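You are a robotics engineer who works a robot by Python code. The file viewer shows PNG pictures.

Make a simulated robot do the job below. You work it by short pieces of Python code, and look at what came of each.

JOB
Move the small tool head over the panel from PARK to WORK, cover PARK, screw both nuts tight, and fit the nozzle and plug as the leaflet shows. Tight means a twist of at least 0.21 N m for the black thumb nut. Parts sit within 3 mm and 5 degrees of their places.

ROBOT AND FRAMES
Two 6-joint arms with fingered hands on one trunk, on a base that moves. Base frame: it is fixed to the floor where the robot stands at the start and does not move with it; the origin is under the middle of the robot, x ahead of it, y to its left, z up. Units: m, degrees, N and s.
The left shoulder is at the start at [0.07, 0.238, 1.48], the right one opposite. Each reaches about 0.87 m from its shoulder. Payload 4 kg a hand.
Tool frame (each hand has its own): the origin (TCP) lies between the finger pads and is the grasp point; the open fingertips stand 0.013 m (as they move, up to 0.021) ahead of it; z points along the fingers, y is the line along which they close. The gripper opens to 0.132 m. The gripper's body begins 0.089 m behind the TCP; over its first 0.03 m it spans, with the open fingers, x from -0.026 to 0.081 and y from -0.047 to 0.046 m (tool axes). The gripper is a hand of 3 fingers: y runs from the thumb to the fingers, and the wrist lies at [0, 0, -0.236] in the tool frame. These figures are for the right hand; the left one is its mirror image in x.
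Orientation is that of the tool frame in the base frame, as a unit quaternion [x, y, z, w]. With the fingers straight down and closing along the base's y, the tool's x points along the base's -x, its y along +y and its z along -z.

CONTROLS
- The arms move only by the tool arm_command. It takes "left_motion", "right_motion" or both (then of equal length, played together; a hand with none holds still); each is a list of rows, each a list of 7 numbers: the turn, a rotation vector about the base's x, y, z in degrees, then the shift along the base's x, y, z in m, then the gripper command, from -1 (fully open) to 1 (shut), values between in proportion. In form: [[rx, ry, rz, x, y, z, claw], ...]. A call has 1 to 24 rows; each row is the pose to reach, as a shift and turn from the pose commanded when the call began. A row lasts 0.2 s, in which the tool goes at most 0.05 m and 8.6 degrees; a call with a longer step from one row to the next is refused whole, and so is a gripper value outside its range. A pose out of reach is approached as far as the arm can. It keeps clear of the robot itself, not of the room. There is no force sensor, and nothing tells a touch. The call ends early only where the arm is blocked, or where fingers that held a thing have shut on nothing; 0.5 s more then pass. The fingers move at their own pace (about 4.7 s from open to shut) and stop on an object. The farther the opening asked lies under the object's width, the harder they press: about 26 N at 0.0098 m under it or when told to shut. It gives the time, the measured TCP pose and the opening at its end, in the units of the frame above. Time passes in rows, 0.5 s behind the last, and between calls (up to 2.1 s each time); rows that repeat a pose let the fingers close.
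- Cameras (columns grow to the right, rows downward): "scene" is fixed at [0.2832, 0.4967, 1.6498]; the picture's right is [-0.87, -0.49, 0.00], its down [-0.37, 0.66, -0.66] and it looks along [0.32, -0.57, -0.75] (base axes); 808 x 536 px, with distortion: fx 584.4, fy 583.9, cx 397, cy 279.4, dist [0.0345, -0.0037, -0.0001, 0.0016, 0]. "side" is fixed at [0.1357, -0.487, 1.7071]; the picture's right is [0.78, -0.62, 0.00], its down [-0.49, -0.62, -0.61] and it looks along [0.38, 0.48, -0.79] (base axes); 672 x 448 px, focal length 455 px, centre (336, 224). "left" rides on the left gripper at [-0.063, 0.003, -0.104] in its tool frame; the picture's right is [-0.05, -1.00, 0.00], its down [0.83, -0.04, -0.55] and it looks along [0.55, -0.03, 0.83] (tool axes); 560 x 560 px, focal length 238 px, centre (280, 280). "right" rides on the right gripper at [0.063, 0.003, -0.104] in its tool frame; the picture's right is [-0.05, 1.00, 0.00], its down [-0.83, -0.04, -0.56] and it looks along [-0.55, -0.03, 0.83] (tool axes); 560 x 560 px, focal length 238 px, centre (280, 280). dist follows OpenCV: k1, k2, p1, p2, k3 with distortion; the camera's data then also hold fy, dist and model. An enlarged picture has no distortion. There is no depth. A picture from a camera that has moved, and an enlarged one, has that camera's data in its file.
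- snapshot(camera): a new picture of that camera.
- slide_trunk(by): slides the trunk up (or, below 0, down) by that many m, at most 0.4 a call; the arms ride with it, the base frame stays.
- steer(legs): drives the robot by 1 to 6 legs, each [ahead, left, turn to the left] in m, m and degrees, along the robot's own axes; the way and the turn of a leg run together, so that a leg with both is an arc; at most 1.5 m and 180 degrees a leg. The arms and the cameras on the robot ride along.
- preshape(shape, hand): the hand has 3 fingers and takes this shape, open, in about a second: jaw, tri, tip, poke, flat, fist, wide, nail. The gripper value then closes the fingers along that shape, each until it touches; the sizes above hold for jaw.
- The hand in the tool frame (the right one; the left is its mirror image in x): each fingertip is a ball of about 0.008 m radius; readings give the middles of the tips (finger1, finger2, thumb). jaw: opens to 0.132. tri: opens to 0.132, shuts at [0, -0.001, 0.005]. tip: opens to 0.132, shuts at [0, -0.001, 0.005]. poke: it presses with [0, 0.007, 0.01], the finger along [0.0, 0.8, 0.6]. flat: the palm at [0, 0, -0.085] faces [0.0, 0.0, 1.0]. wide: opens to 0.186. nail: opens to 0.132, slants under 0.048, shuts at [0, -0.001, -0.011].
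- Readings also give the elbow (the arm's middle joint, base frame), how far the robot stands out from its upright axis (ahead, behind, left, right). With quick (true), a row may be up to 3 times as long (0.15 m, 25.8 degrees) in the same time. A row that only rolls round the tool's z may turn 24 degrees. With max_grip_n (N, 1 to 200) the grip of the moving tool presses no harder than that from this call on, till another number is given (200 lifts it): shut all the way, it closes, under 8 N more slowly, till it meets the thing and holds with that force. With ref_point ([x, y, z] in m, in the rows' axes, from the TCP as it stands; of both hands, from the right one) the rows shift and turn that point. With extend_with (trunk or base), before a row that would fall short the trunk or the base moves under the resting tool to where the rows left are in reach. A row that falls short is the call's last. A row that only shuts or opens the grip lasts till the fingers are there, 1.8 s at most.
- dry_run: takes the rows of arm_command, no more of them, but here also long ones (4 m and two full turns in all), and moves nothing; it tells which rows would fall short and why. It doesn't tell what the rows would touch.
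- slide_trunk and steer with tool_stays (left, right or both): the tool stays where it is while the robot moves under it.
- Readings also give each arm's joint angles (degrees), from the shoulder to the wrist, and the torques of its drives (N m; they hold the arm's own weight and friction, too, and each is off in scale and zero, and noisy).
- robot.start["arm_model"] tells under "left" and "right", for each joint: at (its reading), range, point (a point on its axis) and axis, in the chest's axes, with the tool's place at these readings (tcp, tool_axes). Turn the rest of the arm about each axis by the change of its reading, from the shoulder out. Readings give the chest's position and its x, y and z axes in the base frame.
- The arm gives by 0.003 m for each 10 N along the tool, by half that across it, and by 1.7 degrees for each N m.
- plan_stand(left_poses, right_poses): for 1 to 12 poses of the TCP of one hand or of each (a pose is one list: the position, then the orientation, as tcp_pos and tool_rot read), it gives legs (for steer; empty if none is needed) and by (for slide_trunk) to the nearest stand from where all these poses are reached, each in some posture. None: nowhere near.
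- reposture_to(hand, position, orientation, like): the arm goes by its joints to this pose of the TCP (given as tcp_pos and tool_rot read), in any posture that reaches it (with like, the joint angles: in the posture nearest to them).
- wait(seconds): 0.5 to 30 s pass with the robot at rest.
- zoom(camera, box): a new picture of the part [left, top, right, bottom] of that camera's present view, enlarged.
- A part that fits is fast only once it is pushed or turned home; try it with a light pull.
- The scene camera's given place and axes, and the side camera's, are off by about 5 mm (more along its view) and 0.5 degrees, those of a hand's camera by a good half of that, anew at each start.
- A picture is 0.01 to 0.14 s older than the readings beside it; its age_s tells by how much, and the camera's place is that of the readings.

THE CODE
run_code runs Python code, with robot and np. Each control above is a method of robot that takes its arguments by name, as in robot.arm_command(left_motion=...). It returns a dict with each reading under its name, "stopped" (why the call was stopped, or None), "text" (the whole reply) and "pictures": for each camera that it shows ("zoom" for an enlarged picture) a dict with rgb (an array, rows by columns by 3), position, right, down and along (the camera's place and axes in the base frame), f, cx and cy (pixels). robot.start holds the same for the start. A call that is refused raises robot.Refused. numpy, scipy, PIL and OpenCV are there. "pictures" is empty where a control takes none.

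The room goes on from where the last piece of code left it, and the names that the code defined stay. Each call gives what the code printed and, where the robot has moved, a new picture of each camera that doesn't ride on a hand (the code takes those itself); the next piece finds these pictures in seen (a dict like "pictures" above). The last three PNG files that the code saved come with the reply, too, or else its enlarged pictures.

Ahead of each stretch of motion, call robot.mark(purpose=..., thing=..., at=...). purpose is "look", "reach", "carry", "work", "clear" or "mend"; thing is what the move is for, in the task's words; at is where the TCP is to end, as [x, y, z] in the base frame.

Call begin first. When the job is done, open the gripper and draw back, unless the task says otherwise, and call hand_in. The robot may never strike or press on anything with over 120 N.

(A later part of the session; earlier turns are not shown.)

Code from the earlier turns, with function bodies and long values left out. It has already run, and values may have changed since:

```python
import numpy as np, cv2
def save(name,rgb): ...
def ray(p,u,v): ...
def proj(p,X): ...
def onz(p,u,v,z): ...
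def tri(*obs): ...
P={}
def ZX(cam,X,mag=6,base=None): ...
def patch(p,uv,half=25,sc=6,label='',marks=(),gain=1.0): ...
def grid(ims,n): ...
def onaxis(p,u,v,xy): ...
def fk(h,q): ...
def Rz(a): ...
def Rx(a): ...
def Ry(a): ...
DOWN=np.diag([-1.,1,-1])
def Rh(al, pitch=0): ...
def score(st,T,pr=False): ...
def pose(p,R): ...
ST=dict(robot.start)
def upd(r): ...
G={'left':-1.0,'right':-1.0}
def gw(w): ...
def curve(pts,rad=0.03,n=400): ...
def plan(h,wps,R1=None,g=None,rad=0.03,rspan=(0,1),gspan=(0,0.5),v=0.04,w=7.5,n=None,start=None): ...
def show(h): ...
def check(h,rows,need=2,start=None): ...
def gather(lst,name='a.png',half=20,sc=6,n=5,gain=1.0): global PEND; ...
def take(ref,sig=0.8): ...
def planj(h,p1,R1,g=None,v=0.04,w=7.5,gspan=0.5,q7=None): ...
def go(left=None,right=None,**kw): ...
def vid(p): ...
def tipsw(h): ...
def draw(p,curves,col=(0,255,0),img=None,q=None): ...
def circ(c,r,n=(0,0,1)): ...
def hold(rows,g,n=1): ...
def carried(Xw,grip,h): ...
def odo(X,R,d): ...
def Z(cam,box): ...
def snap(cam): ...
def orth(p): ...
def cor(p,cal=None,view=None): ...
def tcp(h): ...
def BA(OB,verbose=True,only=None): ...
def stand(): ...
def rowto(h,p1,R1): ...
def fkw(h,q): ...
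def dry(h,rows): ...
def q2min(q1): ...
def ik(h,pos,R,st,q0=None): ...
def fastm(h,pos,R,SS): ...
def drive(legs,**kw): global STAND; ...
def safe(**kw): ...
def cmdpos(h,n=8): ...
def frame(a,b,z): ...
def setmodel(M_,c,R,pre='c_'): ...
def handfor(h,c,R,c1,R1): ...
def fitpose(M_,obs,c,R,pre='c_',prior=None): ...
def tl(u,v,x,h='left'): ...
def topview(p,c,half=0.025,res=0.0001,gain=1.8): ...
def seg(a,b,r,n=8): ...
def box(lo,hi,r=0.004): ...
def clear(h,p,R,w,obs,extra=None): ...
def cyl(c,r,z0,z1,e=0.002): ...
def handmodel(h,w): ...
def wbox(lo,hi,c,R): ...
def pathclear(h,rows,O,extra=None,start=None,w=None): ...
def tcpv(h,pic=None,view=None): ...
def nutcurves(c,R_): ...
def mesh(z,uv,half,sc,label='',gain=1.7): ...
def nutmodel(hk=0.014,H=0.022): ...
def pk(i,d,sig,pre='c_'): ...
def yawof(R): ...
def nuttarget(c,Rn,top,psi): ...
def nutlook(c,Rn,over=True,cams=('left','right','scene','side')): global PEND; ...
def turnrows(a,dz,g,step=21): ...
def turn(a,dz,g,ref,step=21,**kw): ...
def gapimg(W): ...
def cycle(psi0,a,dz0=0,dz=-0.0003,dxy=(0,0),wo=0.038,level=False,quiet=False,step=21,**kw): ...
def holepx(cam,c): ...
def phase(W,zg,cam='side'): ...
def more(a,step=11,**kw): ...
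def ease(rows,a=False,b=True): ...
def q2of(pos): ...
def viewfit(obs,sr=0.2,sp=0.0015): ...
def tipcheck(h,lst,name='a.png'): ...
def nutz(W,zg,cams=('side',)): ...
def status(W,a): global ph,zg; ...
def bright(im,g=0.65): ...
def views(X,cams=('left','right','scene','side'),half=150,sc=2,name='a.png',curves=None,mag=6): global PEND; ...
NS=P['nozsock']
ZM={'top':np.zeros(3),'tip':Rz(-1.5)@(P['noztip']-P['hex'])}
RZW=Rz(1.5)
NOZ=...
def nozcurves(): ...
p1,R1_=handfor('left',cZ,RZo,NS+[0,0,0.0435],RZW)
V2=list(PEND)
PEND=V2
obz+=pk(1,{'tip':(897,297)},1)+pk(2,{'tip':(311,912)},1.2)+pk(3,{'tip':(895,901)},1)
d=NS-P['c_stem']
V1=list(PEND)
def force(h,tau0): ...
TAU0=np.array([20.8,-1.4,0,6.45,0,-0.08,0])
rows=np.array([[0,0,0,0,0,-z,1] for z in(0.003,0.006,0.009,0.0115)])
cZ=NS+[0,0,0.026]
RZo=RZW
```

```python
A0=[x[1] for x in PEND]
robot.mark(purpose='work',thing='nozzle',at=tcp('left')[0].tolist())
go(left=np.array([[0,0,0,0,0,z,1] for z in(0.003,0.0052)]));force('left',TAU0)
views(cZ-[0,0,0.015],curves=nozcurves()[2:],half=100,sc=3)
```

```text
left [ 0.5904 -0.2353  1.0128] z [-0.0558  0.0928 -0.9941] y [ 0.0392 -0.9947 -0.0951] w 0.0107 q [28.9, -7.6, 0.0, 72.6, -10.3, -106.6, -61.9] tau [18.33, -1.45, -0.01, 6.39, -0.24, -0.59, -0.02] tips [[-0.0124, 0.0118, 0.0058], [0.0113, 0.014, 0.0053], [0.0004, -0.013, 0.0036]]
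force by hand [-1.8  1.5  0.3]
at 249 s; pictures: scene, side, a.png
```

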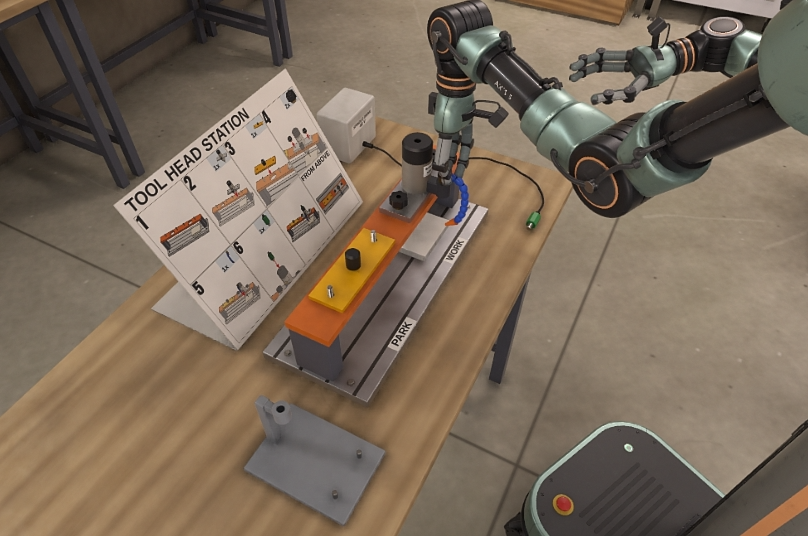

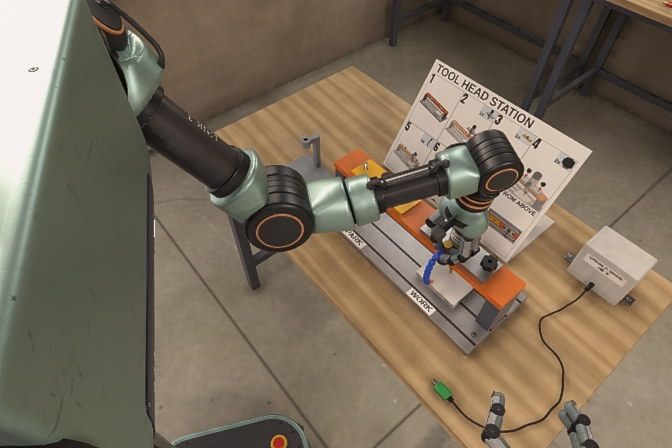

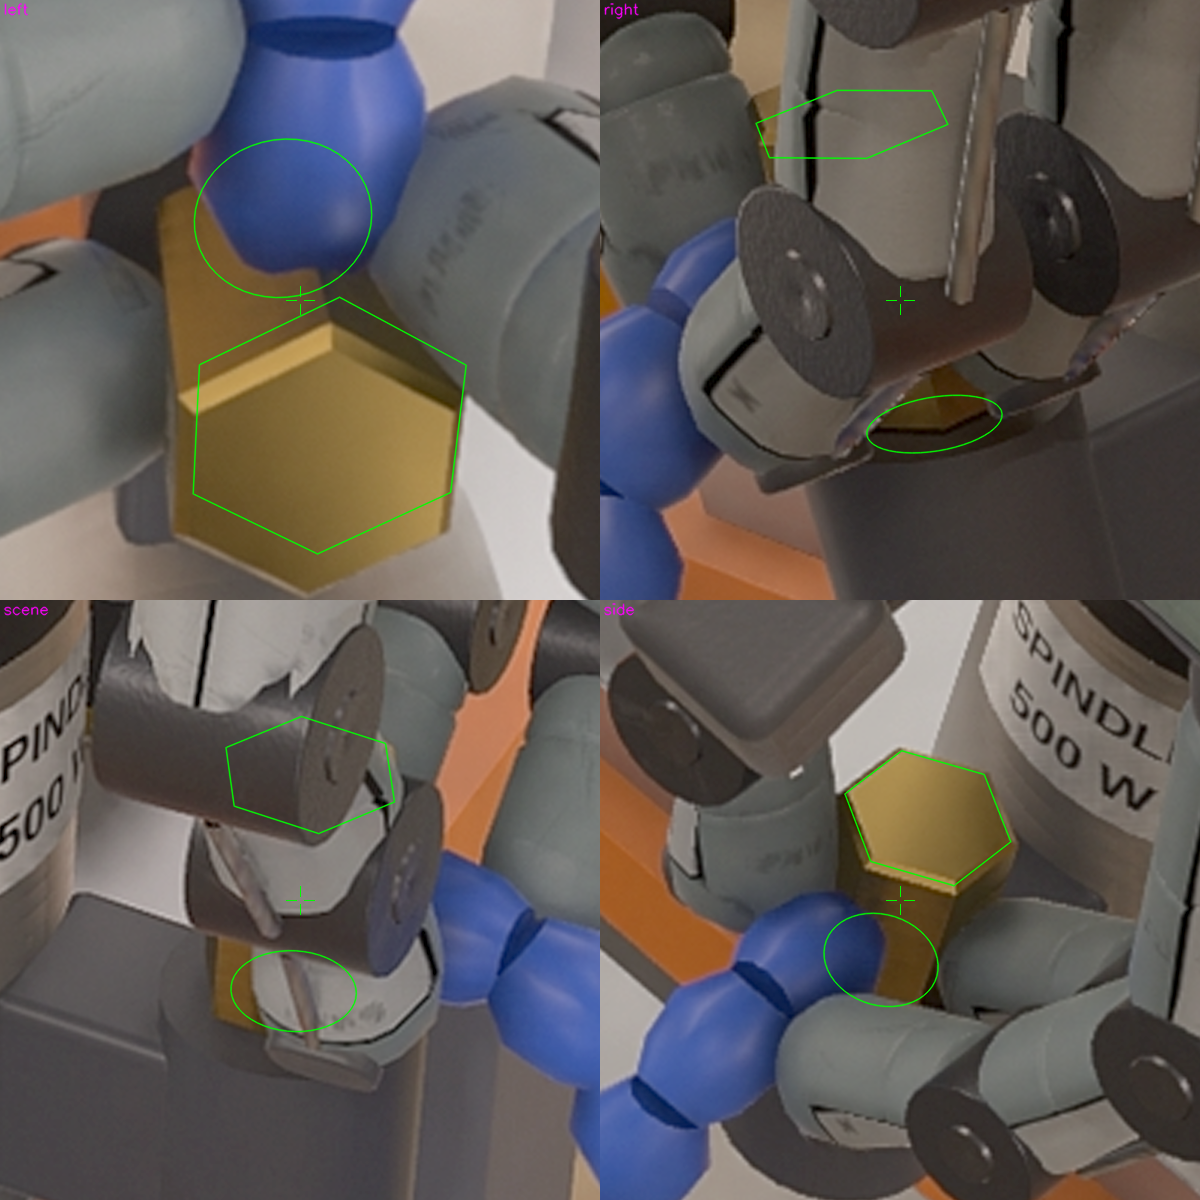

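```python
go(left=np.array([[0,0,0,0,0,0.002,1]]));force('left',TAU0)
views(cZ-[0,0,0.015],curves=nozcurves()[2:],half=100,sc=3)
PZ={c:ZX(c,[0.4685,-0.394,0.830],6) for c in('scene','side','right')}
PEND=[];save('b.png',grid([mesh(PZ[c],proj(cor(PZ[c]),[0.4685,-0.394,0.830])[0],*hs_,c,gain=1.5) for c,hs_ in(('scene',(75,4)),('side',(100,3)),('right',(100,3)))],3));VP=list(PEND)
```

```text
left [ 0.5904 -0.2352  1.013 ] z [-0.0558  0.0928 -0.9941] y [ 0.0392 -0.9947 -0.0951] w 0.0106 q [28.9, -7.6, 0.0, 72.7, -10.2, -106.7, -62.0] tau [21.23, -0.69, -0.06, 7.14, -0.32, -0.86, -0.07] tips [[-0.0124, 0.0118, 0.0058], [0.0113, 0.014, 0.0053], [0.0004, -0.013, 0.0036]]
force by hand [-2.1  2.4  4.1]
at 250 s; pictures: scene, side, a.png, b.png
```

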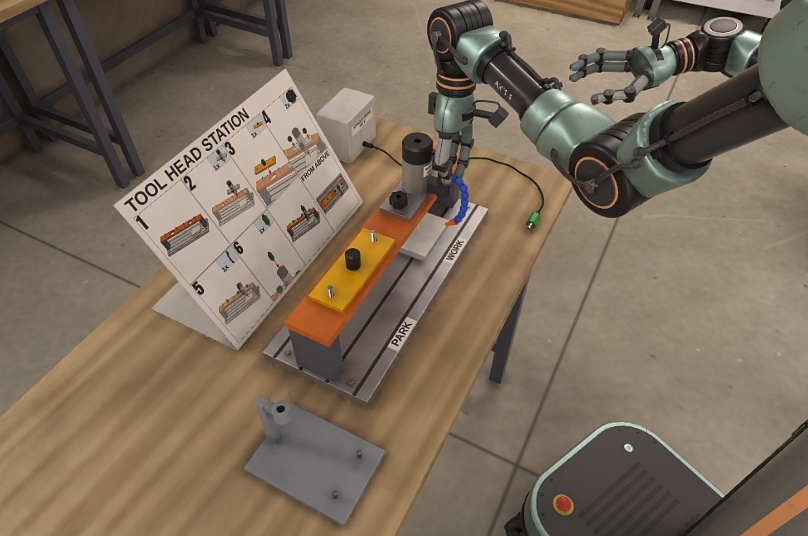

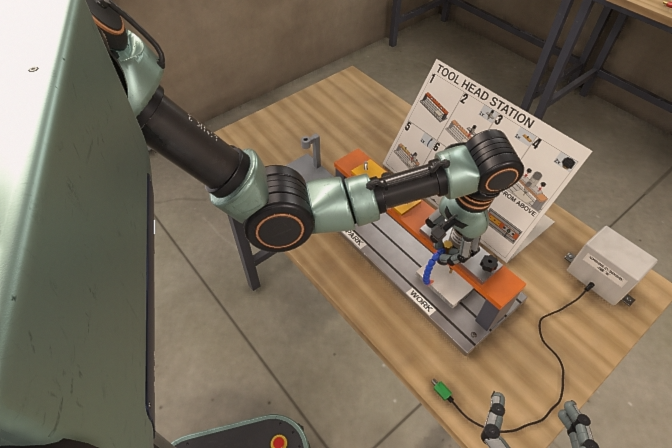

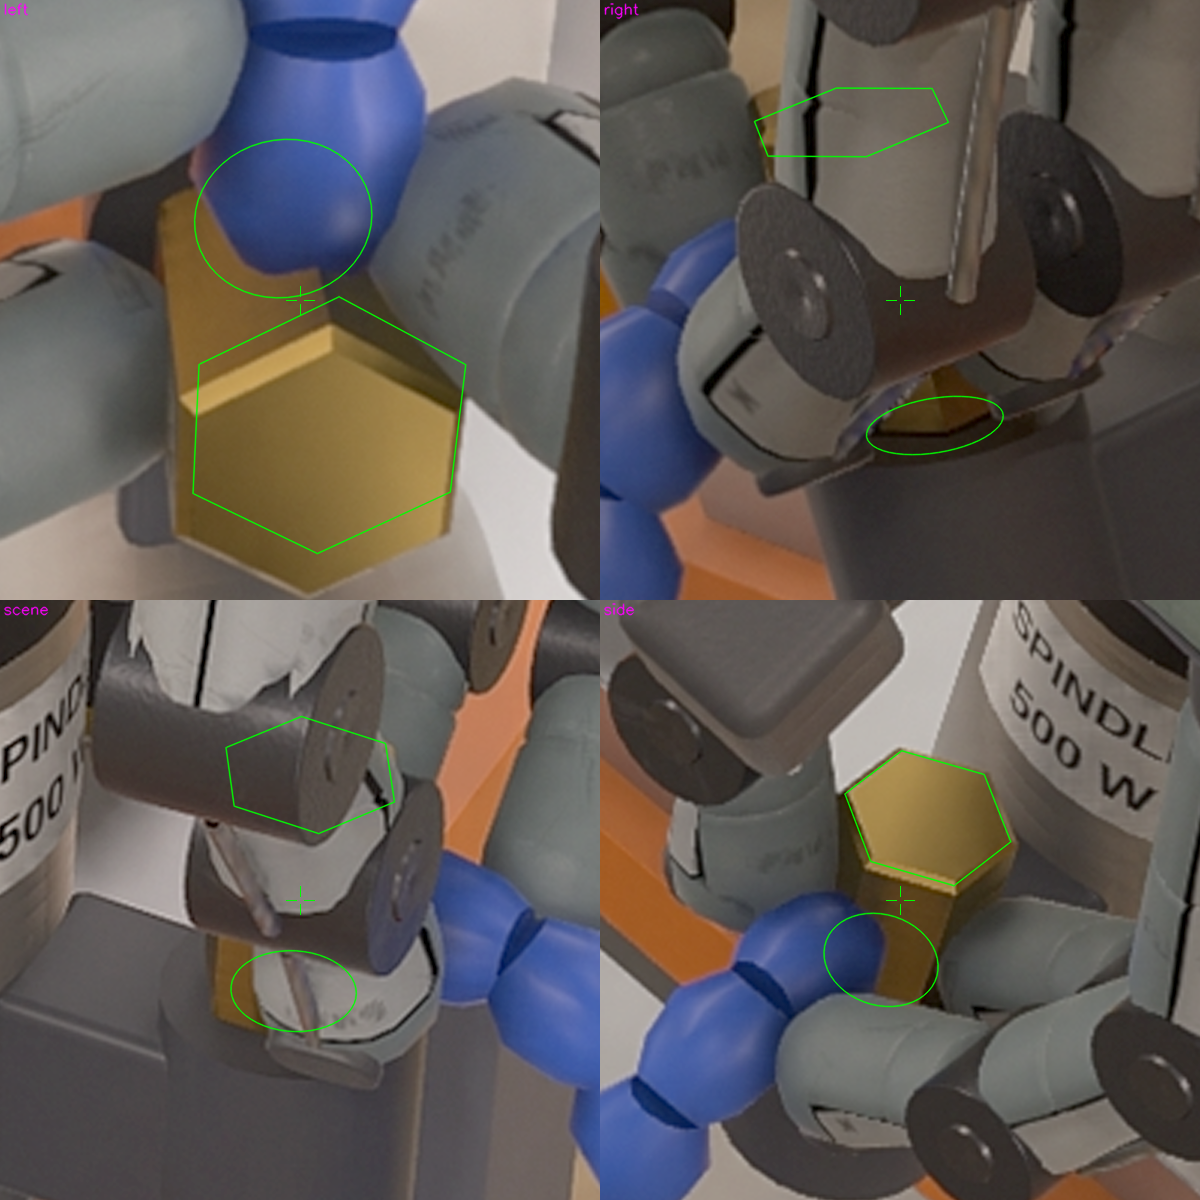

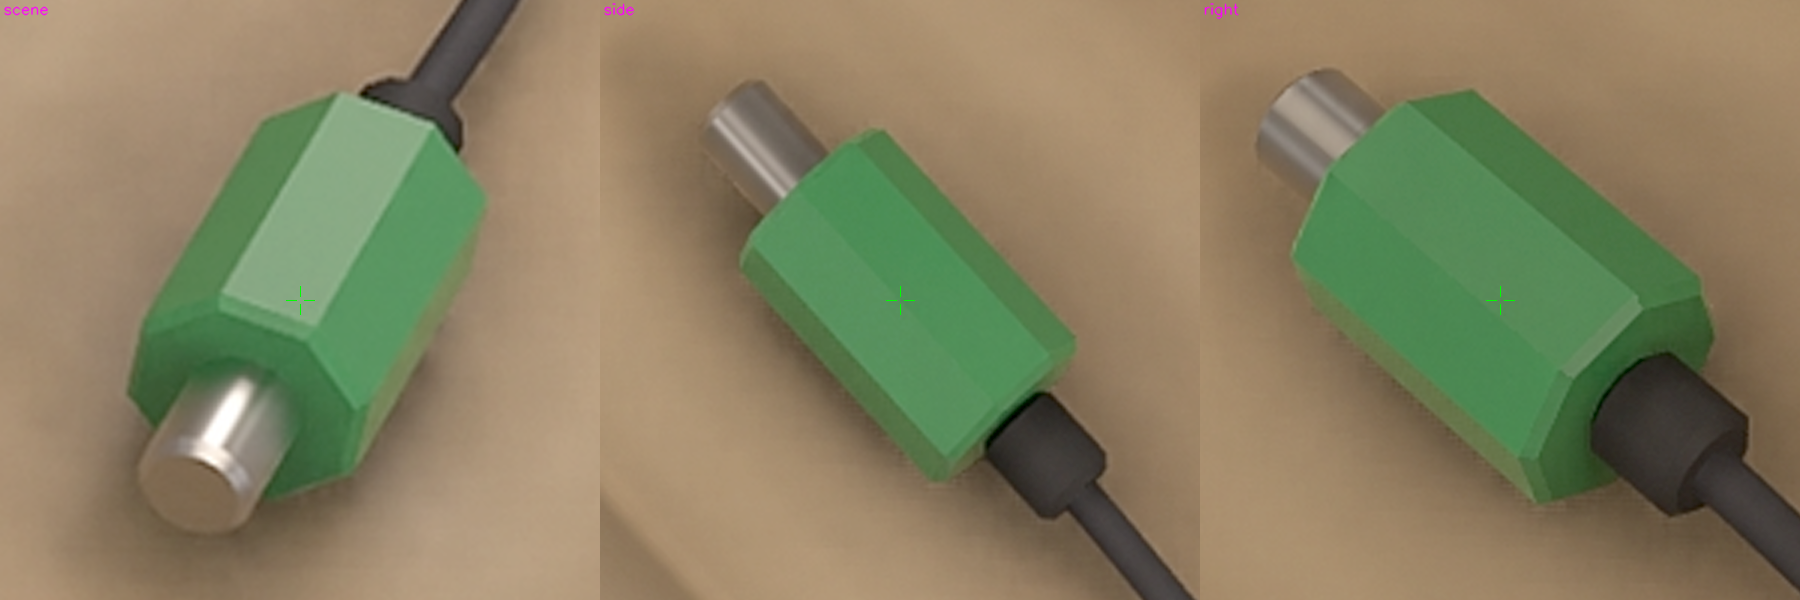

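```python
PEND=VP
a=pk(0,{'fp':(222,293),'fm':(316,326),'bp':(341,92),'bm':(434,124)},1);b=pk(1,{'fp':(858,141),'fm':(799,193),'bp':(1048,353),'bm':(990,405)},1)
PC={}
for x,y in zip(a,b): PC[x[0][2:]],e=tri((cor(x[1]),x[2],x[3]),(cor(y[1]),y[2],y[3]));print(x[0],PC[x[0][2:]],e)
ax=(PC['fp']+PC['fm']-PC['bp']-PC['bm'])/2;print(ax,np.linalg.norm(ax),np.linalg.norm(PC['fp']-PC['fm']));ax/=np.linalg.norm(ax)
side_=np.mean([np.linalg.norm(PC['fp']-PC['fm']),np.linalg.norm(PC['bp']-PC['bm'])]);ap=side_/2/np.tan(np.pi/8);cPl=np.mean(list(PC.values()),0)-[0,0,ap];print('apothem',ap,'centre',cPl)
def online(ob,c,u):
    o,d=ray(cor(ob[1]),ob[2],ob[3]);t=np.linalg.lstsq(np.stack([u,-d],1),o-c,rcond=None)[0];return round(t[0],4),round(np.linalg.norm(c+t[0]*u-o-t[1]*d),4)
print('pin end',online(pk(0,{'x':(191,495)},1)[0],cPl,ax),'boot end',online(pk(1,{'x':(1078,490)},1)[0],cPl,ax))
s0=snap('side');d0=cor(s0)
CAB=np.array([onz(d0,u,v,0.823) for u,v in [(452,401),(470,420),(500,431),(530,427),(552,410),(563,385),(560,360),(545,340),(541,322),(555,310),(575,299)]]);print(CAB,np.linalg.norm(np.diff(CAB,axis=0),axis=1).sum())
```

```text
c_fp [ 0.4727 -0.3807  0.8404] [0.0005, 0.0005]
c_fm [ 0.4641 -0.3807  0.8402] [0.0002, 0.0002]
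c_bp [ 0.4725 -0.4085  0.8403] [0.0003, 0.0003]
c_bm [ 0.4641 -0.4085  0.8403] [0.0001, 0.0001]
[ 0.0001  0.0279 -0.    ] 0.02785460896778334 0.008511874478971995
apothem 0.010222908139689079 centre [ 0.4683 -0.3946  0.8301]
pin end (np.float64(0.0271), np.float64(0.0004)) boot end (np.float64(-0.0247), np.float64(0.0006))
[[ 0.4715 -0.418   0.823 ]
 [ 0.4725 -0.4623  0.823 ]
 [ 0.5013 -0.5089  0.823 ]
 [ 0.5501 -0.5382  0.823 ]
 [ 0.6072 -0.5447  0.823 ]
 [ 0.6633 -0.5293  0.823 ]
 [ 0.7012 -0.4957  0.823 ]
 [ 0.713  -0.4511  0.823 ]
 [ 0.7401 -0.421   0.823 ]
 [ 0.7872 -0.4222  0.823 ]
 [ 0.8442 -0.4329  0.823 ]] 0.5140185657232539
at 250 s; pictures: none, as the robot has not moved
```

```python
PS=P['plugsock'];Pg=cPl+[0,-0.007,0.0055];Pi=PS+[0,0,0.022]
for st in[(0.017,-0.189,5,1.479),(0.05,-0.19,5,1.479),(0.05,-0.19,15,1.479),(0.05,-0.12,10,1.479),(0.03,-0.12,15,1.479),(0.05,-0.05,0,1.479)]:
    print(st)
    for n,p_,R_ in[('pick b',Pg,Rz(90)@DOWN),('lift b',Pg+[0,0,.12],Rz(90)@DOWN),('pick a',Pg,Rz(-90)@DOWN)]+[(f'in {al}',Pi,Rh(al)) for al in(20,35,50,65)]:
        b=ik('right',p_,R_,st,[20,0,0,70,0 if 'in' not in n else 70,-80,0]);print('   ',n,None if b is None else (round(b[0]),b[1].round()))
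```

```text
(0.017, -0.189, 5, 1.479)
    pick b (-4, array([   5.,    2.,    0.,   73.,    2.,  -79., -176.]))
    lift b (-3, array([   3.,    3.,    0.,   98.,    3., -101., -175.]))
    pick a (11, array([  5.,   2.,   0.,  73.,   2., -79.,   4.]))
    in 20 (-2, array([ -1., -11.,   0.,  81., 114., -16., -37.]))
    in 35 (6, array([  4.,  -3.,   0.,  77., 103., -31., -18.]))
    in 50 (13, array([ 11.,   4.,   0.,  68., 104., -47., -15.]))
    in 65 (17, array([ 22.,   7.,   0.,  52., 104., -66., -17.]))
(0.05, -0.19, 5, 1.479)
    pick b (-3, array([  -1.,    2.,    0.,   80.,    2.,  -79., -175.]))
    lift b (-2, array([  -3.,    2.,    0.,  104.,    2., -101., -174.]))
    pick a (11, array([ -1.,   2.,   0.,  80.,   2., -79.,   5.]))
    in 20 (-4, array([ -7., -13.,   0.,  87., 111., -17., -35.]))
    in 35 (5, array([ -2.,  -4.,   0.,  84., 101., -31., -17.]))
    in 50 (12, array([  4.,   3.,   0.,  76., 102., -47., -13.]))
    in 65 (16, array([ 15.,   7.,   0.,  63., 103., -64., -14.]))
(0.05, -0.19, 15, 1.479)
    pick b (6, array([  -9.,   12.,    0.,   87.,   12.,  -78., -166.]))
    lift b (14, array([ -12.,   19.,    0.,  111.,   19.,  -98., -158.]))
    pick a (21, array([ -9.,  12.,   0.,  87.,  12., -78.,  14.]))
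    in 20 (6, array([-12.,  -3.,   0.,  94., 146., -10., -59.]))
    in 35 (16, array([-10.,   7.,   0.,  91., 120., -22., -25.]))
    in 50 (24, array([ -5.,  15.,   0.,  84., 118., -38., -17.]))
    in 65 (28, array([  4.,  19.,   0.,  72., 117., -57., -15.]))
(0.05, -0.12, 10, 1.479)
    pick b (0, array([  -7.,   17.,    0.,   83.,   17.,  -77., -172.]))
    lift b (9, array([ -10.,   26.,    0.,  107.,   26.,  -95., -163.]))
    pick a (26, array([ -7.,  17.,   0.,  83.,  17., -77.,   8.]))
    in 20 (12, array([-11.,   3.,   0.,  93., 134., -13., -42.]))
    in 35 (22, array([ -8.,  13.,   0.,  88., 122., -27., -22.]))
    in 50 (28, array([ -1.,  19.,   0.,  79., 121., -45., -17.]))
    in 65 (30, array([  9.,  21.,   0.,  65., 118., -65., -16.]))
(0.03, -0.12, 15, 1.479)
    pick b (4, array([  -8.,   22.,    0.,   82.,   23.,  -75., -168.]))
    lift b (16, array([ -13.,   35.,    0.,  106.,   34.,  -90., -156.]))
    pick a (31, array([ -8.,  22.,   0.,  82.,  23., -75.,  12.]))
    in 20 (1, array([-12.,   9.,   0.,  93., 163., -10., -64.]))
    in 35 (27, array([-10.,  18.,   0.,  88., 137., -24., -30.]))
    in 50 (33, array([ -3.,  24.,   0.,  78., 131., -42., -21.]))
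    in 65 (35, array([  7.,  26.,   0.,  63., 126., -63., -18.]))
(0.05, -0.05, 0, 1.479)
    pick b (-3, array([  4.,  15.,   0.,  72.,  15., -77., 175.]))
    lift b (-6, array([   1.,   21.,    0.,   96.,   22.,  -97., -178.]))
    pick a (24, array([  4.,  15.,   0.,  72.,  15., -77.,  -5.]))
    in 20 (13, array([ -5.,   4.,   0.,  86., 116., -22., -23.]))
    in 35 (20, array([  1.,  11.,   0.,  79., 114., -38., -16.]))
    in 50 (24, array([ 10.,  15.,   0.,  66., 114., -57., -15.]))
    in 65 (27, array([ 24.,  16.,   0.,  45., 110., -78., -19.]))
at 250 s; pictures: none, as the robot has not moved
```

```python
print(tcp('left'),tcp('right'),stand(),G)
print(CAB)
```

```text
(array([ 0.5904, -0.2352,  1.013 ]), array([[ 0.9977,  0.0392, -0.0558],
       [ 0.0443, -0.9947,  0.0928],
       [-0.0519, -0.0951, -0.9941]])) (array([ 0.4561, -0.5128,  1.0712]), array([[ 0.1481,  0.6493,  0.7459],
       [ 0.1353, -0.7605,  0.6351],
       [ 0.9797,  0.0069, -0.2005]])) (np.float64(0.018118418025906535), np.float64(-0.18946485909273236), np.float64(-24.15514856674616), 1.4782) {'left': 1.0, 'right': -0.13636363636363624}
[[ 0.4715 -0.418   0.823 ]
 [ 0.4725 -0.4623  0.823 ]
 [ 0.5013 -0.5089  0.823 ]
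 [ 0.5501 -0.5382  0.823 ]
 [ 0.6072 -0.5447  0.823 ]
 [ 0.6633 -0.5293  0.823 ]
 [ 0.7012 -0.4957  0.823 ]
 [ 0.713  -0.4511  0.823 ]
 [ 0.7401 -0.421   0.823 ]
 [ 0.7872 -0.4222  0.823 ]
 [ 0.8442 -0.4329  0.823 ]]
at 250 s; pictures: none, as the robot has not moved
```

```python
s1=snap('scene');s2=snap('side');s3=snap('right')
from PIL import Image
Image.fromarray(s1['rgb']).resize((1616,1072),Image.LANCZOS).save('a.png')
Image.fromarray(s2['rgb']).resize((1344,896),Image.LANCZOS).save('b.png')
Image.fromarray(s3['rgb']).resize((1120,1120),Image.LANCZOS).save('c.png')
print(ST.keys())
print(ST['text'])
```

```text
dict_keys(['stopped', 'text', 'clock', 'left_tcp_pos', 'left_tool_rot', 'left_gripper_width', 'left_shape', 'left_fingertips', 'left_joint angles', 'left_joint torques', 'left_elbow', 'right_tcp_pos', 'right_tool_rot', 'right_gripper_width', 'right_shape', 'right_fingertips', 'right_joint angles', 'right_joint torques', 'right_elbow', 'trunk travel left (down, up)', 'robot x, y, heading', 'stands out', 'chest position', 'chest axes', 'pictures', 'arm_model', 'right hand out of reach, approached as far as the arm can', "right joints allow a turn about the tool's z of", 'left hand out of reach, approached as far as the arm can', "left joints allow a turn about the tool's z of"])
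clock: 249.7
left_tcp_pos: [0.5901, -0.2343, 1.013]
left_tool_rot: [0.998, 0.022, -0.027, -0.047]
left_gripper_width: 0.0106
left_shape: jaw
left_fingertips: [[-0.0124, 0.0118, 0.0058], [0.0113, 0.014, 0.0053], [0.0004, -0.013, 0.0036]]
left_joint angles: [28.9, -7.6, 0.0, 72.7, -10.2, -106.7, -62.0]
left_joint torques: [21.23, -0.69, -0.06, 7.14, -0.32, -0.86, -0.07]
left_elbow: [0.3228, -0.11, 1.2151]
right_tcp_pos: [0.4564, -0.5122, 1.0712]
right_tool_rot: [0.726, 0.271, 0.594, -0.217]
right_gripper_width: 0.0732
right_shape: jaw
right_fingertips: [[0.0109, 0.0447, 0.0048], [-0.0122, 0.0453, 0.0046], [-0.0004, -0.0457, 0.0038]]
right_joint angles: [4.1, 12.8, 0.0, 82.2, 91.7, -66.1, 0.7]
right_joint torques: [5.14, 3.71, 0.07, 7.37, 0.68, -0.02, 0.19]
right_elbow: [0.0001, -0.5192, 1.1712]
left joints allow a turn about the tool's z of: [110.0, -230.0]
trunk travel left (down, up): [-0.925, 0.015]
robot x, y, heading: [0.0146, -0.1881, -23.8]
stands out: [0.609, 0.254, 0.299, 0.381]
chest position: [0.0178, -0.1897, 1.4782]
chest axes: [[0.9133, -0.4072, -0.0033], [0.4072, 0.9133, 0.0004], [0.0028, -0.0017, 1.0]]
at 250 s; pictures: a.png, b.png, c.png
```

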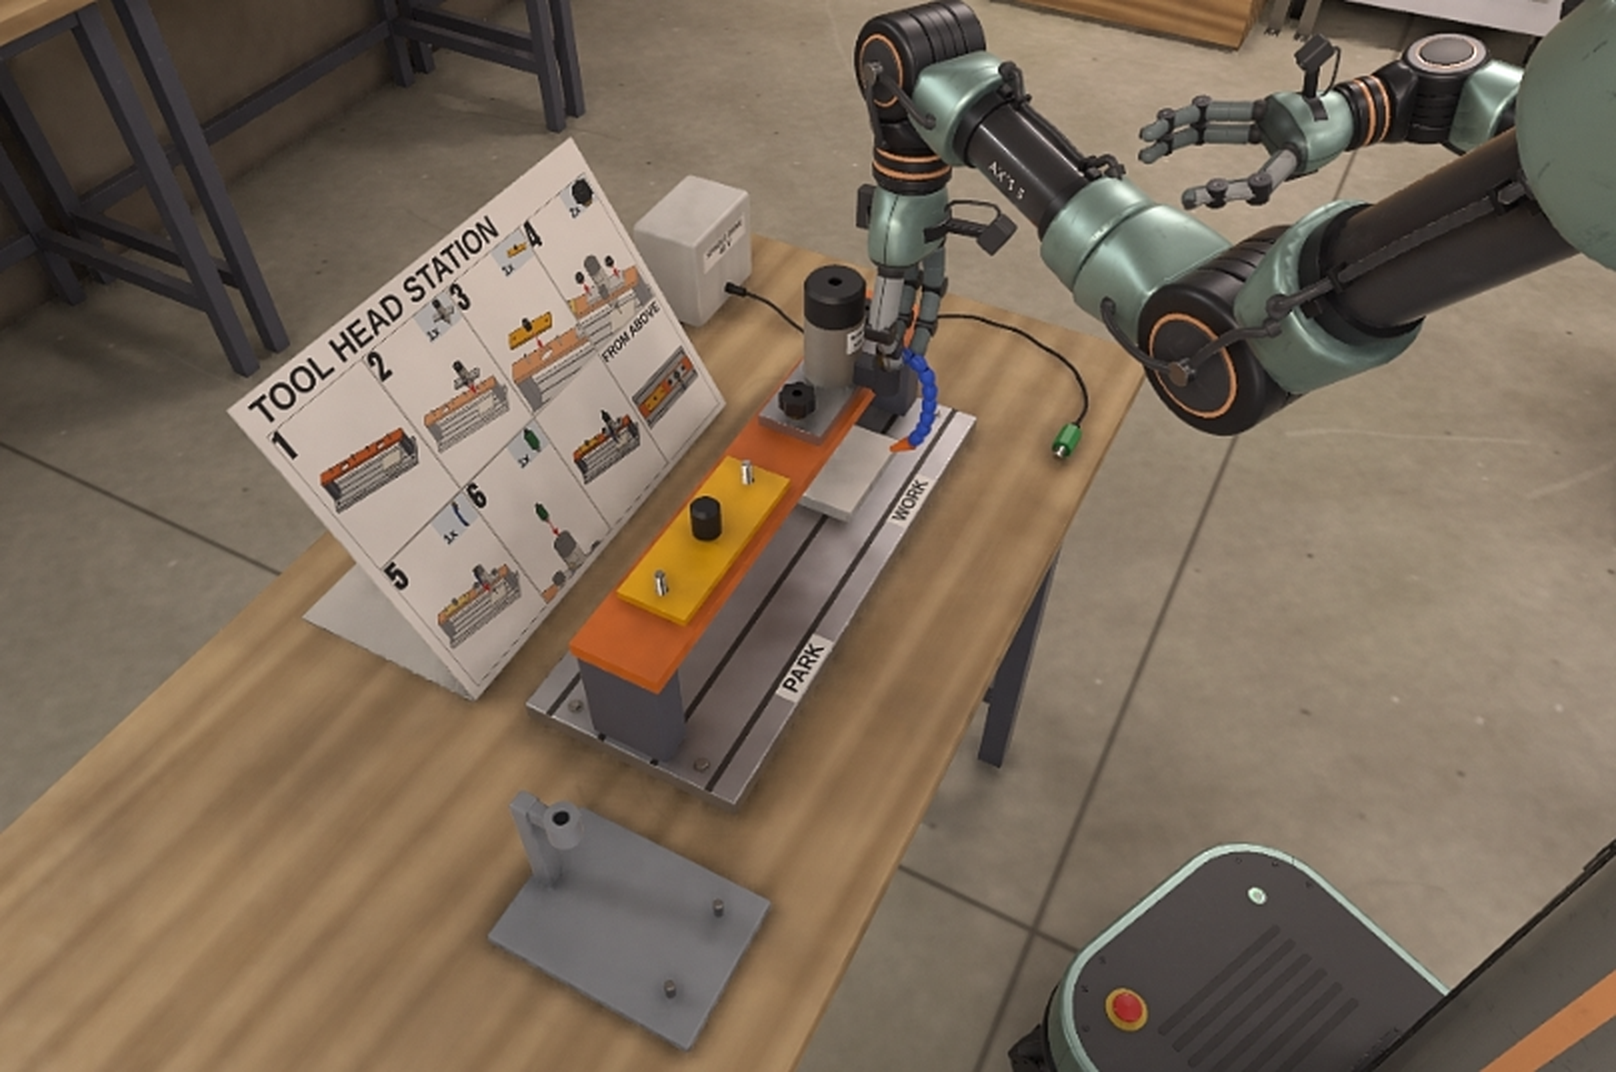

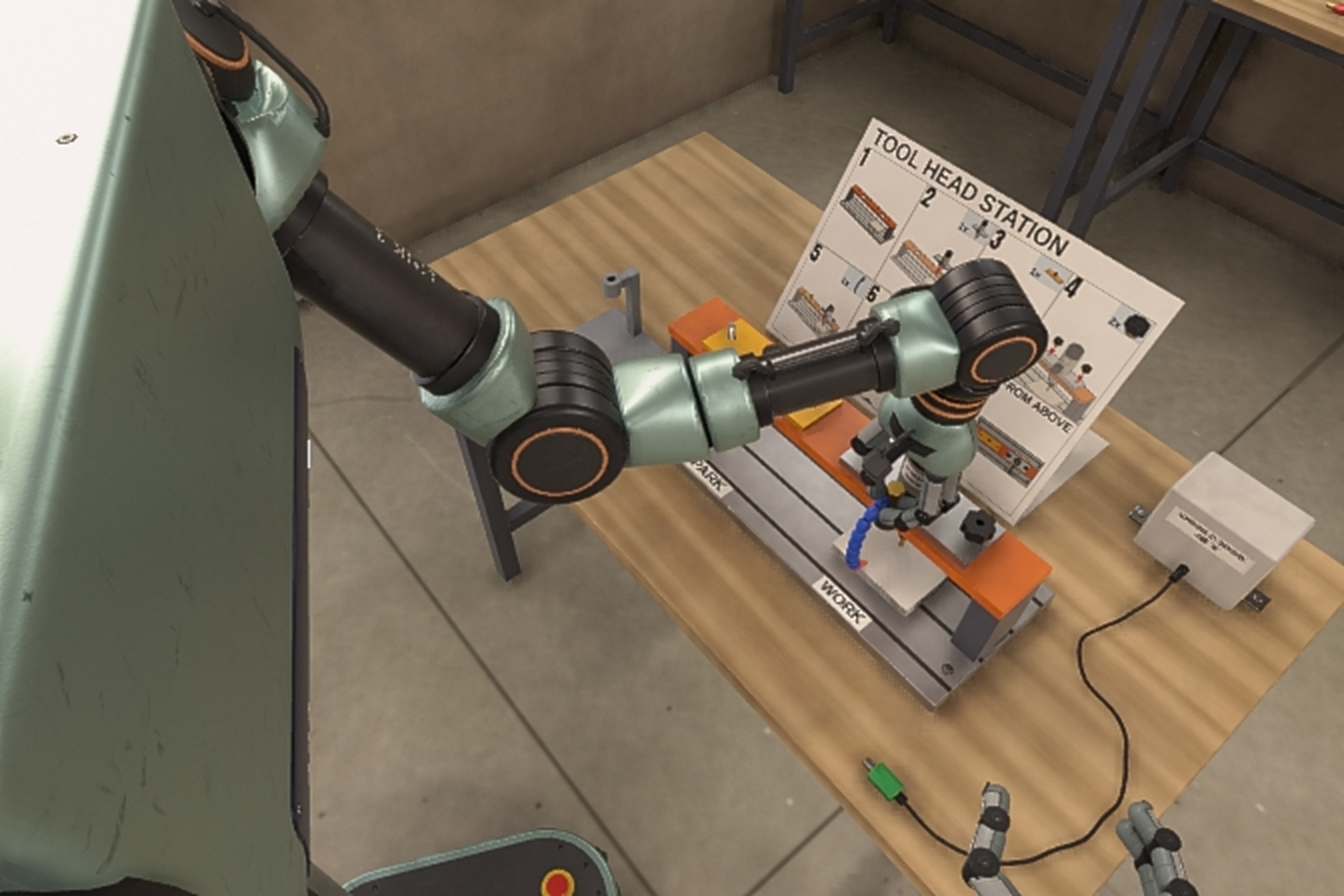

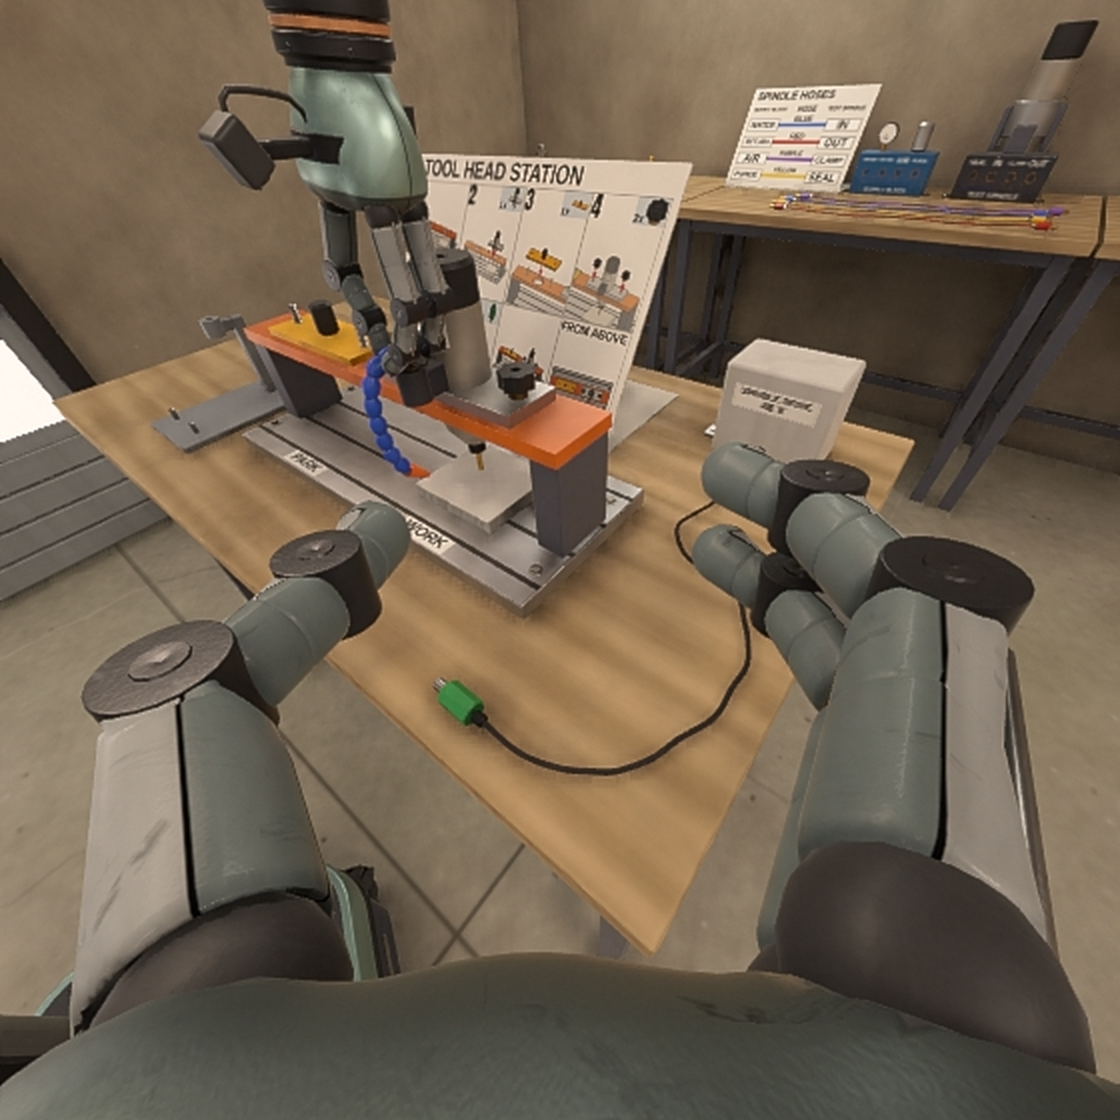

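```python
z1=Z('scene',[220,190,330,310]); z2=Z('right',[230,135,330,215])
save('a.png',z1['rgb']);save('b.png',z2['rgb'])
print(P)
```

```text
{'headtop': array([ 0.6477, -0.0125,  1.0614]), 'socket': array([ 0.5957, -0.0138,  0.9953]), 'studP1': array([0.646 , 0.0538, 0.9843]), 'studP2': array([ 0.6494, -0.0784,  0.9843]), 'studW1': array([ 0.6517, -0.1665,  0.9842]), 'studW2': array([ 0.655 , -0.2983,  0.9843]), 'knob': array([ 0.6533, -0.2323,  0.994 ]), 'cov_nl': array([ 0.6212, -0.1503,  0.963 ]), 'cov_fl': array([ 0.6811, -0.1487,  0.9629]), 'cov_nr': array([ 0.6255, -0.3159,  0.9631]), 'cov_fr': array([ 0.6851, -0.3143,  0.9631]), 'hp_nl': array([0.6158, 0.0698, 0.9672]), 'hp_fl': array([0.6754, 0.0713, 0.9672]), 'hp_nr': array([ 0.6202, -0.096 ,  0.9671]), 'hex': array([0.6043, 0.2366, 0.9719]), 'nutA': array([0.5533, 0.2808, 0.8526]), 'nutB': array([0.5118, 0.227 , 0.8525]), 'pegA': array([0.5104, 0.2677, 0.8466]), 'pegB': array([0.5122, 0.2017, 0.8466]), 'noztip': array([0.603 , 0.2373, 0.8461]), 'tray_nl': array([0.4805, 0.2913, 0.8283]), 'tray_fl': array([0.6482, 0.2966, 0.8281]), 'plugtip': array([ 0.4685, -0.3687,  0.8303]), 'bolt_nr': array([ 0.5965, -0.3557,  0.845 ]), 'br_fr': array([ 0.6946, -0.366 ,  0.9551]), 'br_nr': array([ 0.619 , -0.3679,  0.9551]), 'c_headtop': array([ 0.6526, -0.2322,  1.0616]), 'c_socket': array([ 0.6005, -0.2334,  0.9954]), 'c_hp_nl': array([ 0.6207, -0.1498,  0.9672]), 'c_hp_fl': array([ 0.6804, -0.1484,  0.9672]), 'c_hp_nr': array([ 0.625 , -0.3157,  0.9672]), 'c_holeL': array([ 0.651 , -0.1661,  0.9672]), 'c_holeR': array([ 0.6544, -0.298 ,  0.9672]), 'c_hp_fr': array([ 0.6849, -0.3142,  0.9672]), 'c_cov_nl': array([0.6155, 0.07  , 0.9627]), 'c_cov_fl': array([0.6755, 0.0716, 0.9627]), 'c_cov_nr': array([ 0.62  , -0.0958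,  0.9628]), 'c_cov_fr': array([ 0.6796, -0.0941,  0.9628]), 'c_hL': array([0.6459, 0.0539, 0.9628]), 'c_hR': array([ 0.6494, -0.078 ,  0.9628]), 'c_top': array([ 0.6005, -0.2334,  1.021 ]), 'plugsock': array([ 0.6525, -0.2322,  1.0613]), 'nozsock': array([ 0.6005, -0.2334,  0.995 ]), 'holder': array([0.6061, 0.2367, 0.9455]), 'c_tip': array([ 0.5919, -0.2329,  0.8955]), 'c_h0': array([ 0.6092, -0.2332,  1.021 ]), 'c_h1': array([ 0.6047, -0.2258,  1.021 ]), 'c_h2': array([ 0.596, -0.226,  1.021]), 'c_h3': array([ 0.5918, -0.2337,  1.021 ]), 'c_h4': array([ 0.5963, -0.2411,  1.021 ]), 'c_h5': array([ 0.605 , -0.2409,  1.021 ]), 'c_stem': array([ 0.6005, -0.2334,  0.982 ])}
at 250 s; pictures: a.png, b.png
```

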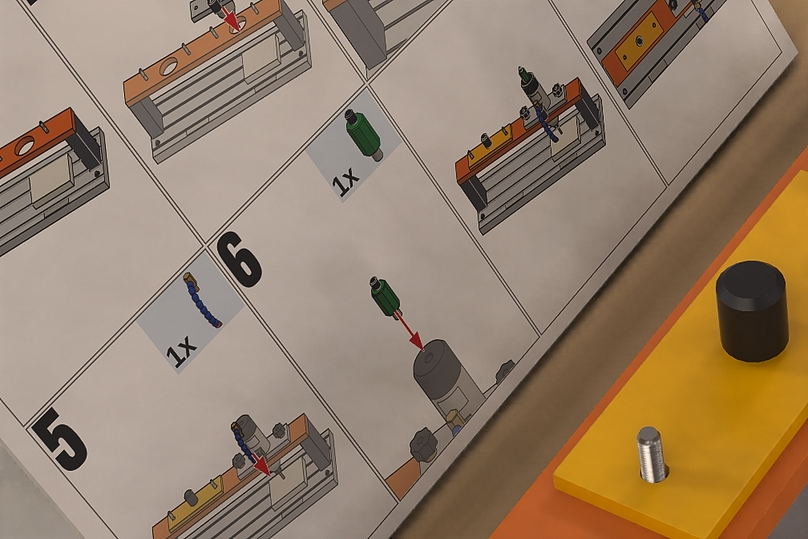

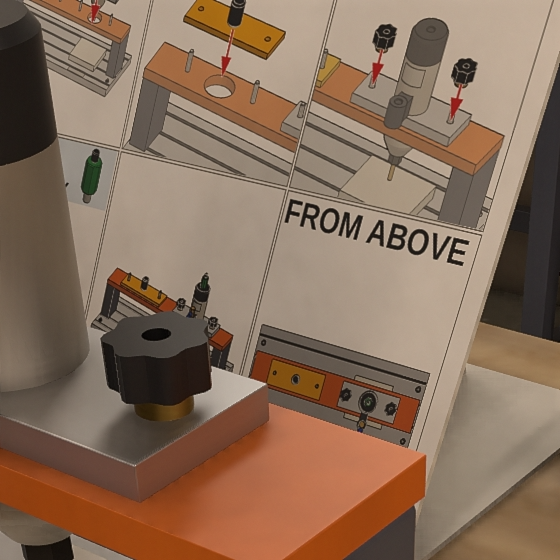

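```python
PS=P['plugsock'];print(cPl,ax)
def pickR(beta): return Rx(beta)@Rz(90)@DOWN
print(pickR(8).round(2)); print(Rh(46.5,8).round(2))
for st in [(0.05,-0.19,15,1.479),(0.03,-0.19,15,1.479),(0.018,-0.19,15,1.479),(0.018,-0.19,20,1.479),(0.05,-0.19,20,1.479),(0.018,-0.19,25,1.479),(0.05,-0.22,15,1.479),(0.05,-0.25,10,1.479)]:
  for b in (0,8):
    o=[]
    for p,R in [(cPl+[0,-0.007,0.0055],pickR(b)),(cPl+[0,-0.007,0.04],pickR(b)),(PS+[0,0,0.022],Rh(46.5,b)),(PS+[0,0,0.05],Rh(46.5,b))]:
        r=ik('right',p,R,st); o.append(None if r is None else (round(r[0]),np.round(r[1]).astype(int).tolist()))
    print(st,b,o)
```

```text
[ 0.4683 -0.3946  0.8301] [ 0.004   1.     -0.0009]
[[-0.   -1.    0.  ]
 [-0.99  0.    0.14]
 [-0.14  0.   -0.99]]
[[ 0.1   0.73  0.68]
 [ 0.1  -0.69  0.72]
 [ 0.99  0.   -0.14]]
(0.05, -0.19, 15, 1.479) 0 [(6, [-9, 12, 0, 87, 12, -78, -166]), (8, [-11, 14, 0, 95, 14, -84, -164]), (22, [-6, 13, 0, 86, 118, -34, -18]), (23, [-7, 14, 0, 92, 113, -31, -10])]
(0.05, -0.19, 15, 1.479) 8 [(4, [-11, 17, 0, 86, 25, -74, -168]), (7, [-12, 19, 0, 94, 27, -79, -165]), (23, [-7, 14, 0, 93, 96, -31, 5]), (25, [-8, 16, 0, 99, 89, -30, 15])]
(0.03, -0.19, 15, 1.479) 0 [(6, [-6, 12, 0, 84, 12, -78, -166]), (7, [-7, 14, 0, 92, 14, -84, -165]), (22, [-3, 13, 0, 82, 118, -35, -18]), (23, [-4, 14, 0, 89, 113, -32, -10])]
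(0.03, -0.19, 15, 1.479) 8 [(3, [-7, 17, 0, 83, 25, -75, -169]), (6, [-9, 19, 0, 91, 27, -80, -166]), (23, [-4, 14, 0, 89, 96, -32, 5]), (25, [-4, 16, 0, 95, 89, -31, 14])]
(0.018, -0.19, 15, 1.479) 0 [(5, [-4, 12, 0, 81, 13, -78, -167]), (7, [-5, 14, 0, 89, 14, -84, -165]), (22, [0, 13, 0, 80, 118, -35, -18]), (23, [-2, 14, 0, 86, 113, -33, -10])]
(0.018, -0.19, 15, 1.479) 8 [(2, [-5, 17, 0, 81, 25, -75, -170]), (5, [-7, 19, 0, 89, 27, -80, -167]), (23, [-1, 14, 0, 87, 96, -32, 5]), (25, [-2, 16, 0, 93, 90, -32, 14])]
(0.018, -0.19, 20, 1.479) 0 [(10, [-9, 18, 0, 85, 18, -76, -162]), (13, [-11, 20, 0, 93, 20, -82, -159]), (28, [-6, 19, 0, 83, 130, -31, -23]), (30, [-7, 21, 0, 90, 125, -28, -16])]
(0.018, -0.19, 20, 1.479) 8 [(7, [-10, 22, 0, 84, 31, -72, -165]), (11, [-12, 25, 0, 91, 33, -76, -161]), (30, [-7, 21, 0, 90, 106, -26, 2]), (32, [-8, 23, 0, 96, 98, -25, 12])]
(0.05, -0.19, 20, 1.479) 0 [(12, [-14, 18, 0, 90, 18, -76, -160]), (15, [-16, 20, 0, 98, 20, -81, -157]), (28, [-11, 19, 0, 89, 131, -29, -25]), (30, [-13, 21, 0, 95, 127, -26, -18])]
(0.05, -0.19, 20, 1.479) 8 [(9, [-16, 23, 0, 89, 31, -71, -163]), (13, [-18, 26, 0, 97, 33, -75, -159]), (30, [-13, 21, 0, 96, 106, -24, 1]), (32, [-13, 23, 0, 102, 98, -22, 12])]
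(0.018, -0.19, 25, 1.479) 0 [(16, [-14, 24, 0, 88, 24, -73, -156]), (19, [-17, 27, 0, 95, 26, -78, -153]), (18, [-12, 25, 0, 86, 146, -27, -34]), (19, [-13, 28, 0, 93, 145, -23, -29])]
(0.018, -0.19, 25, 1.479) 8 [(12, [-16, 28, 0, 86, 37, -67, -160]), (17, [-19, 32, 0, 94, 39, -71, -155]), (37, [-13, 28, 0, 93, 122, -20, -7]), (40, [-14, 31, 0, 99, 115, -17, 3])]
(0.05, -0.22, 15, 1.479) 0 [(7, [-8, 7, 0, 87, 8, -79, -165]), (8, [-10, 8, 0, 95, 8, -85, -164]), (17, [-5, 8, 0, 86, 112, -33, -16]), (18, [-6, 9, 0, 92, 106, -31, -7])]
(0.05, -0.22, 15, 1.479) 8 [(4, [-9, 12, 0, 87, 21, -76, -168]), (7, [-11, 14, 0, 94, 22, -81, -165]), (18, [-6, 9, 0, 93, 89, -31, 8]), (19, [-6, 10, 0, 98, 81, -32, 17])]
(0.05, -0.25, 10, 1.479) 0 [(2, [-3, -2, 0, 83, -2, -80, -170]), (2, [-4, -2, 0, 90, -2, -86, -170]), (8, [0, -1, 0, 81, 100, -37, -14]), (8, [-1, -1, 0, 88, 93, -37, -5])]
(0.05, -0.25, 10, 1.479) 8 [(0, [-4, 3, 0, 83, 11, -78, -172]), (1, [-5, 3, 0, 91, 11, -84, -171]), (7, [-1, -2, 0, 88, 78, -37, 7]), (7, [-1, -2, 0, 94, 72, -38, 15])]
at 250 s; pictures: none, as the robot has not moved
```

```python
def segdist(a,b,c,d):
    u=np.linspace(0,1,60)[:,None];A=a+(b-a)*u;B=c+(d-c)*u
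    from scipy.spatial.distance import cdist
    return cdist(A,B).min()
st0=stand();st1=(0.018,-0.19,20,1.479)
cs=cor(s1)['position'];cd=cor(s2)['position']
pL,RL=tcp('left')
r=ik('left',pL,RL,st0,ST['left_joint angles']);print(np.round(r[2],3),ST['left_elbow'])
ax0=np.array([0.0146,-0.1881,0]);Tn=Rz(44)
for pk_ in [(0.57,-0.22,1.07),(0.55,-0.20,1.07),(0.53,-0.18,1.07),(0.56,-0.21,1.06)]:
    pk_=np.array(pk_);r=ik('left',pk_,RL,st0,ST['left_joint angles'])
    p1=ax0+Tn@(pk_-ax0);R1=Tn@RL
    r1=ik('left',p1,R1,st1,r[1]);pts=np.array(r1[2])
    print(pk_,round(r[0]),p1.round(3),[[round(segdist(cs,X,a,b),3) for a,b in [(pts[0],pts[3]),(pts[3],pts[5]),(pts[5],p1)]] for X in (PS,cPl)])
```

```text
[[ 0.149 -0.063  1.479]
 [ 0.178  0.001  1.479]
 [ 0.214 -0.03   1.395]
 [ 0.323 -0.113  1.215]
 [ 0.415 -0.163  1.206]
 [ 0.603 -0.257  1.248]
 [ 0.6   -0.252  1.193]] [0.3228, -0.11, 1.2151]
[ 0.57 -0.22  1.07] -3 [0.436 0.175 1.07 ] [[np.float64(0.333), np.float64(0.062), np.float64(0.062)], [np.float64(0.204), np.float64(0.033), np.float64(0.108)]]
[ 0.55 -0.2   1.07] -6 [0.408 0.175 1.07 ] [[np.float64(0.358), np.float64(0.071), np.float64(0.071)], [np.float64(0.229), np.float64(0.035), np.float64(0.082)]]
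[ 0.53 -0.18  1.07] -8 [0.38  0.176 1.07 ] [[np.float64(0.383), np.float64(0.087), np.float64(0.087)], [np.float64(0.253), np.float64(0.035), np.float64(0.057)]]
[ 0.56 -0.21  1.06] -3 [0.422 0.175 1.06 ] [[np.float64(0.349), np.float64(0.074), np.float64(0.074)], [np.float64(0.219), np.float64(0.04), np.float64(0.096)]]
at 250 s; pictures: none, as the robot has not moved
```

```python
print(round(ik('left',pL,RL,st0,ST['left_joint angles'])[0],1))
for pk_ in [(0.59,-0.235,1.04),(0.59,-0.18,1.05),(0.59,-0.14,1.05),(0.59,-0.10,1.05),(0.58,-0.06,1.05),(0.57,-0.02,1.05),(0.56,0.02,1.05)]:
    pk_=np.array(pk_);r=ik('left',pk_,RL,st0,ST['left_joint angles'])
    p1=ax0+Tn@(pk_-ax0);R1=Tn@RL
    r1=ik('left',p1,R1,st1,r[1]);pts=np.array(r1[2])
    print(pk_,round(r[0],1),p1.round(3),[[float(round(segdist(cs,X,a,b),3)) for a,b in [(pts[1],pts[3]),(pts[3],pts[5]),(pts[5],p1)]] for X in (PS,cPl)])
NS=P['nozsock']
O_noz=np.array(NOZ).copy();O_noz[:,:3]=O_noz[:,:3]@Rz(1.5).T+NS+[0,0,0.026];print(O_noz.round(3))
```

```text
4.2
[ 0.59  -0.235  1.04 ] 4.0 [0.461 0.178 1.04 ] [[0.316, 0.087, 0.087], [0.189, 0.047, 0.137]]
[ 0.59 -0.18  1.05] -0.6 [0.423 0.217 1.05 ] [[0.345, 0.105, 0.105], [0.222, 0.072, 0.119]]
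[ 0.59 -0.14  1.05] -1.9 [0.395 0.246 1.05 ] [[0.367, 0.126, 0.126], [0.25, 0.093, 0.117]]
[ 0.59 -0.1   1.05] -2.4 [0.367 0.275 1.05 ] [[0.386, 0.148, 0.148], [0.279, 0.113, 0.122]]
[ 0.58 -0.06  1.05] -2.4 [0.332 0.297 1.05 ] [[0.407, 0.171, 0.171], [0.31, 0.129, 0.129]]
[ 0.57 -0.02  1.05] -0.7 [0.297 0.319 1.05 ] [[0.423, 0.196, 0.196], [0.336, 0.145, 0.145]]
[0.56 0.02 1.05] 3.3 [0.262 0.34  1.05 ] [[0.435, 0.221, 0.221], [0.356, 0.167, 0.167]]
[[ 0.585 -0.233  1.008  0.008]
 [ 0.578 -0.234  1.006  0.008]
 [ 0.572 -0.234  1.005  0.008]
 [ 0.572 -0.234  1.005  0.008]
 [ 0.567 -0.234  0.999  0.008]
 [ 0.563 -0.234  0.993  0.008]
 [ 0.563 -0.234  0.993  0.008]
 [ 0.561 -0.233  0.985  0.008]
 [ 0.559 -0.233  0.976  0.008]
 [ 0.559 -0.233  0.976  0.008]
 [ 0.559 -0.233  0.968  0.008]
 [ 0.558 -0.232  0.96   0.008]
 [ 0.558 -0.232  0.96   0.008]
 [ 0.558 -0.232  0.953  0.008]
 [ 0.559 -0.232  0.945  0.008]
 [ 0.559 -0.232  0.945  0.008]
 [ 0.56  -0.232  0.938  0.008]
 [ 0.562 -0.232  0.932  0.008]
 [ 0.562 -0.232  0.932  0.008]
 [ 0.565 -0.233  0.925  0.008]
 [ 0.568 -0.233  0.918  0.008]
 [ 0.568 -0.233  0.918  0.004]
 [ 0.576 -0.233  0.91   0.004]
 [ 0.584 -0.233  0.903  0.004]
 [ 0.592 -0.233  0.895  0.004]
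 [ 0.6   -0.233  1.013  0.009]
 [ 0.6   -0.233  1.008  0.009]
 [ 0.6   -0.233  1.003  0.009]
 [ 0.6   -0.233  0.995  0.004]
 [ 0.6   -0.233  0.99   0.004]
 [ 0.6   -0.233  0.985  0.004]]
at 250 s; pictures: none, as the robot has not moved
```

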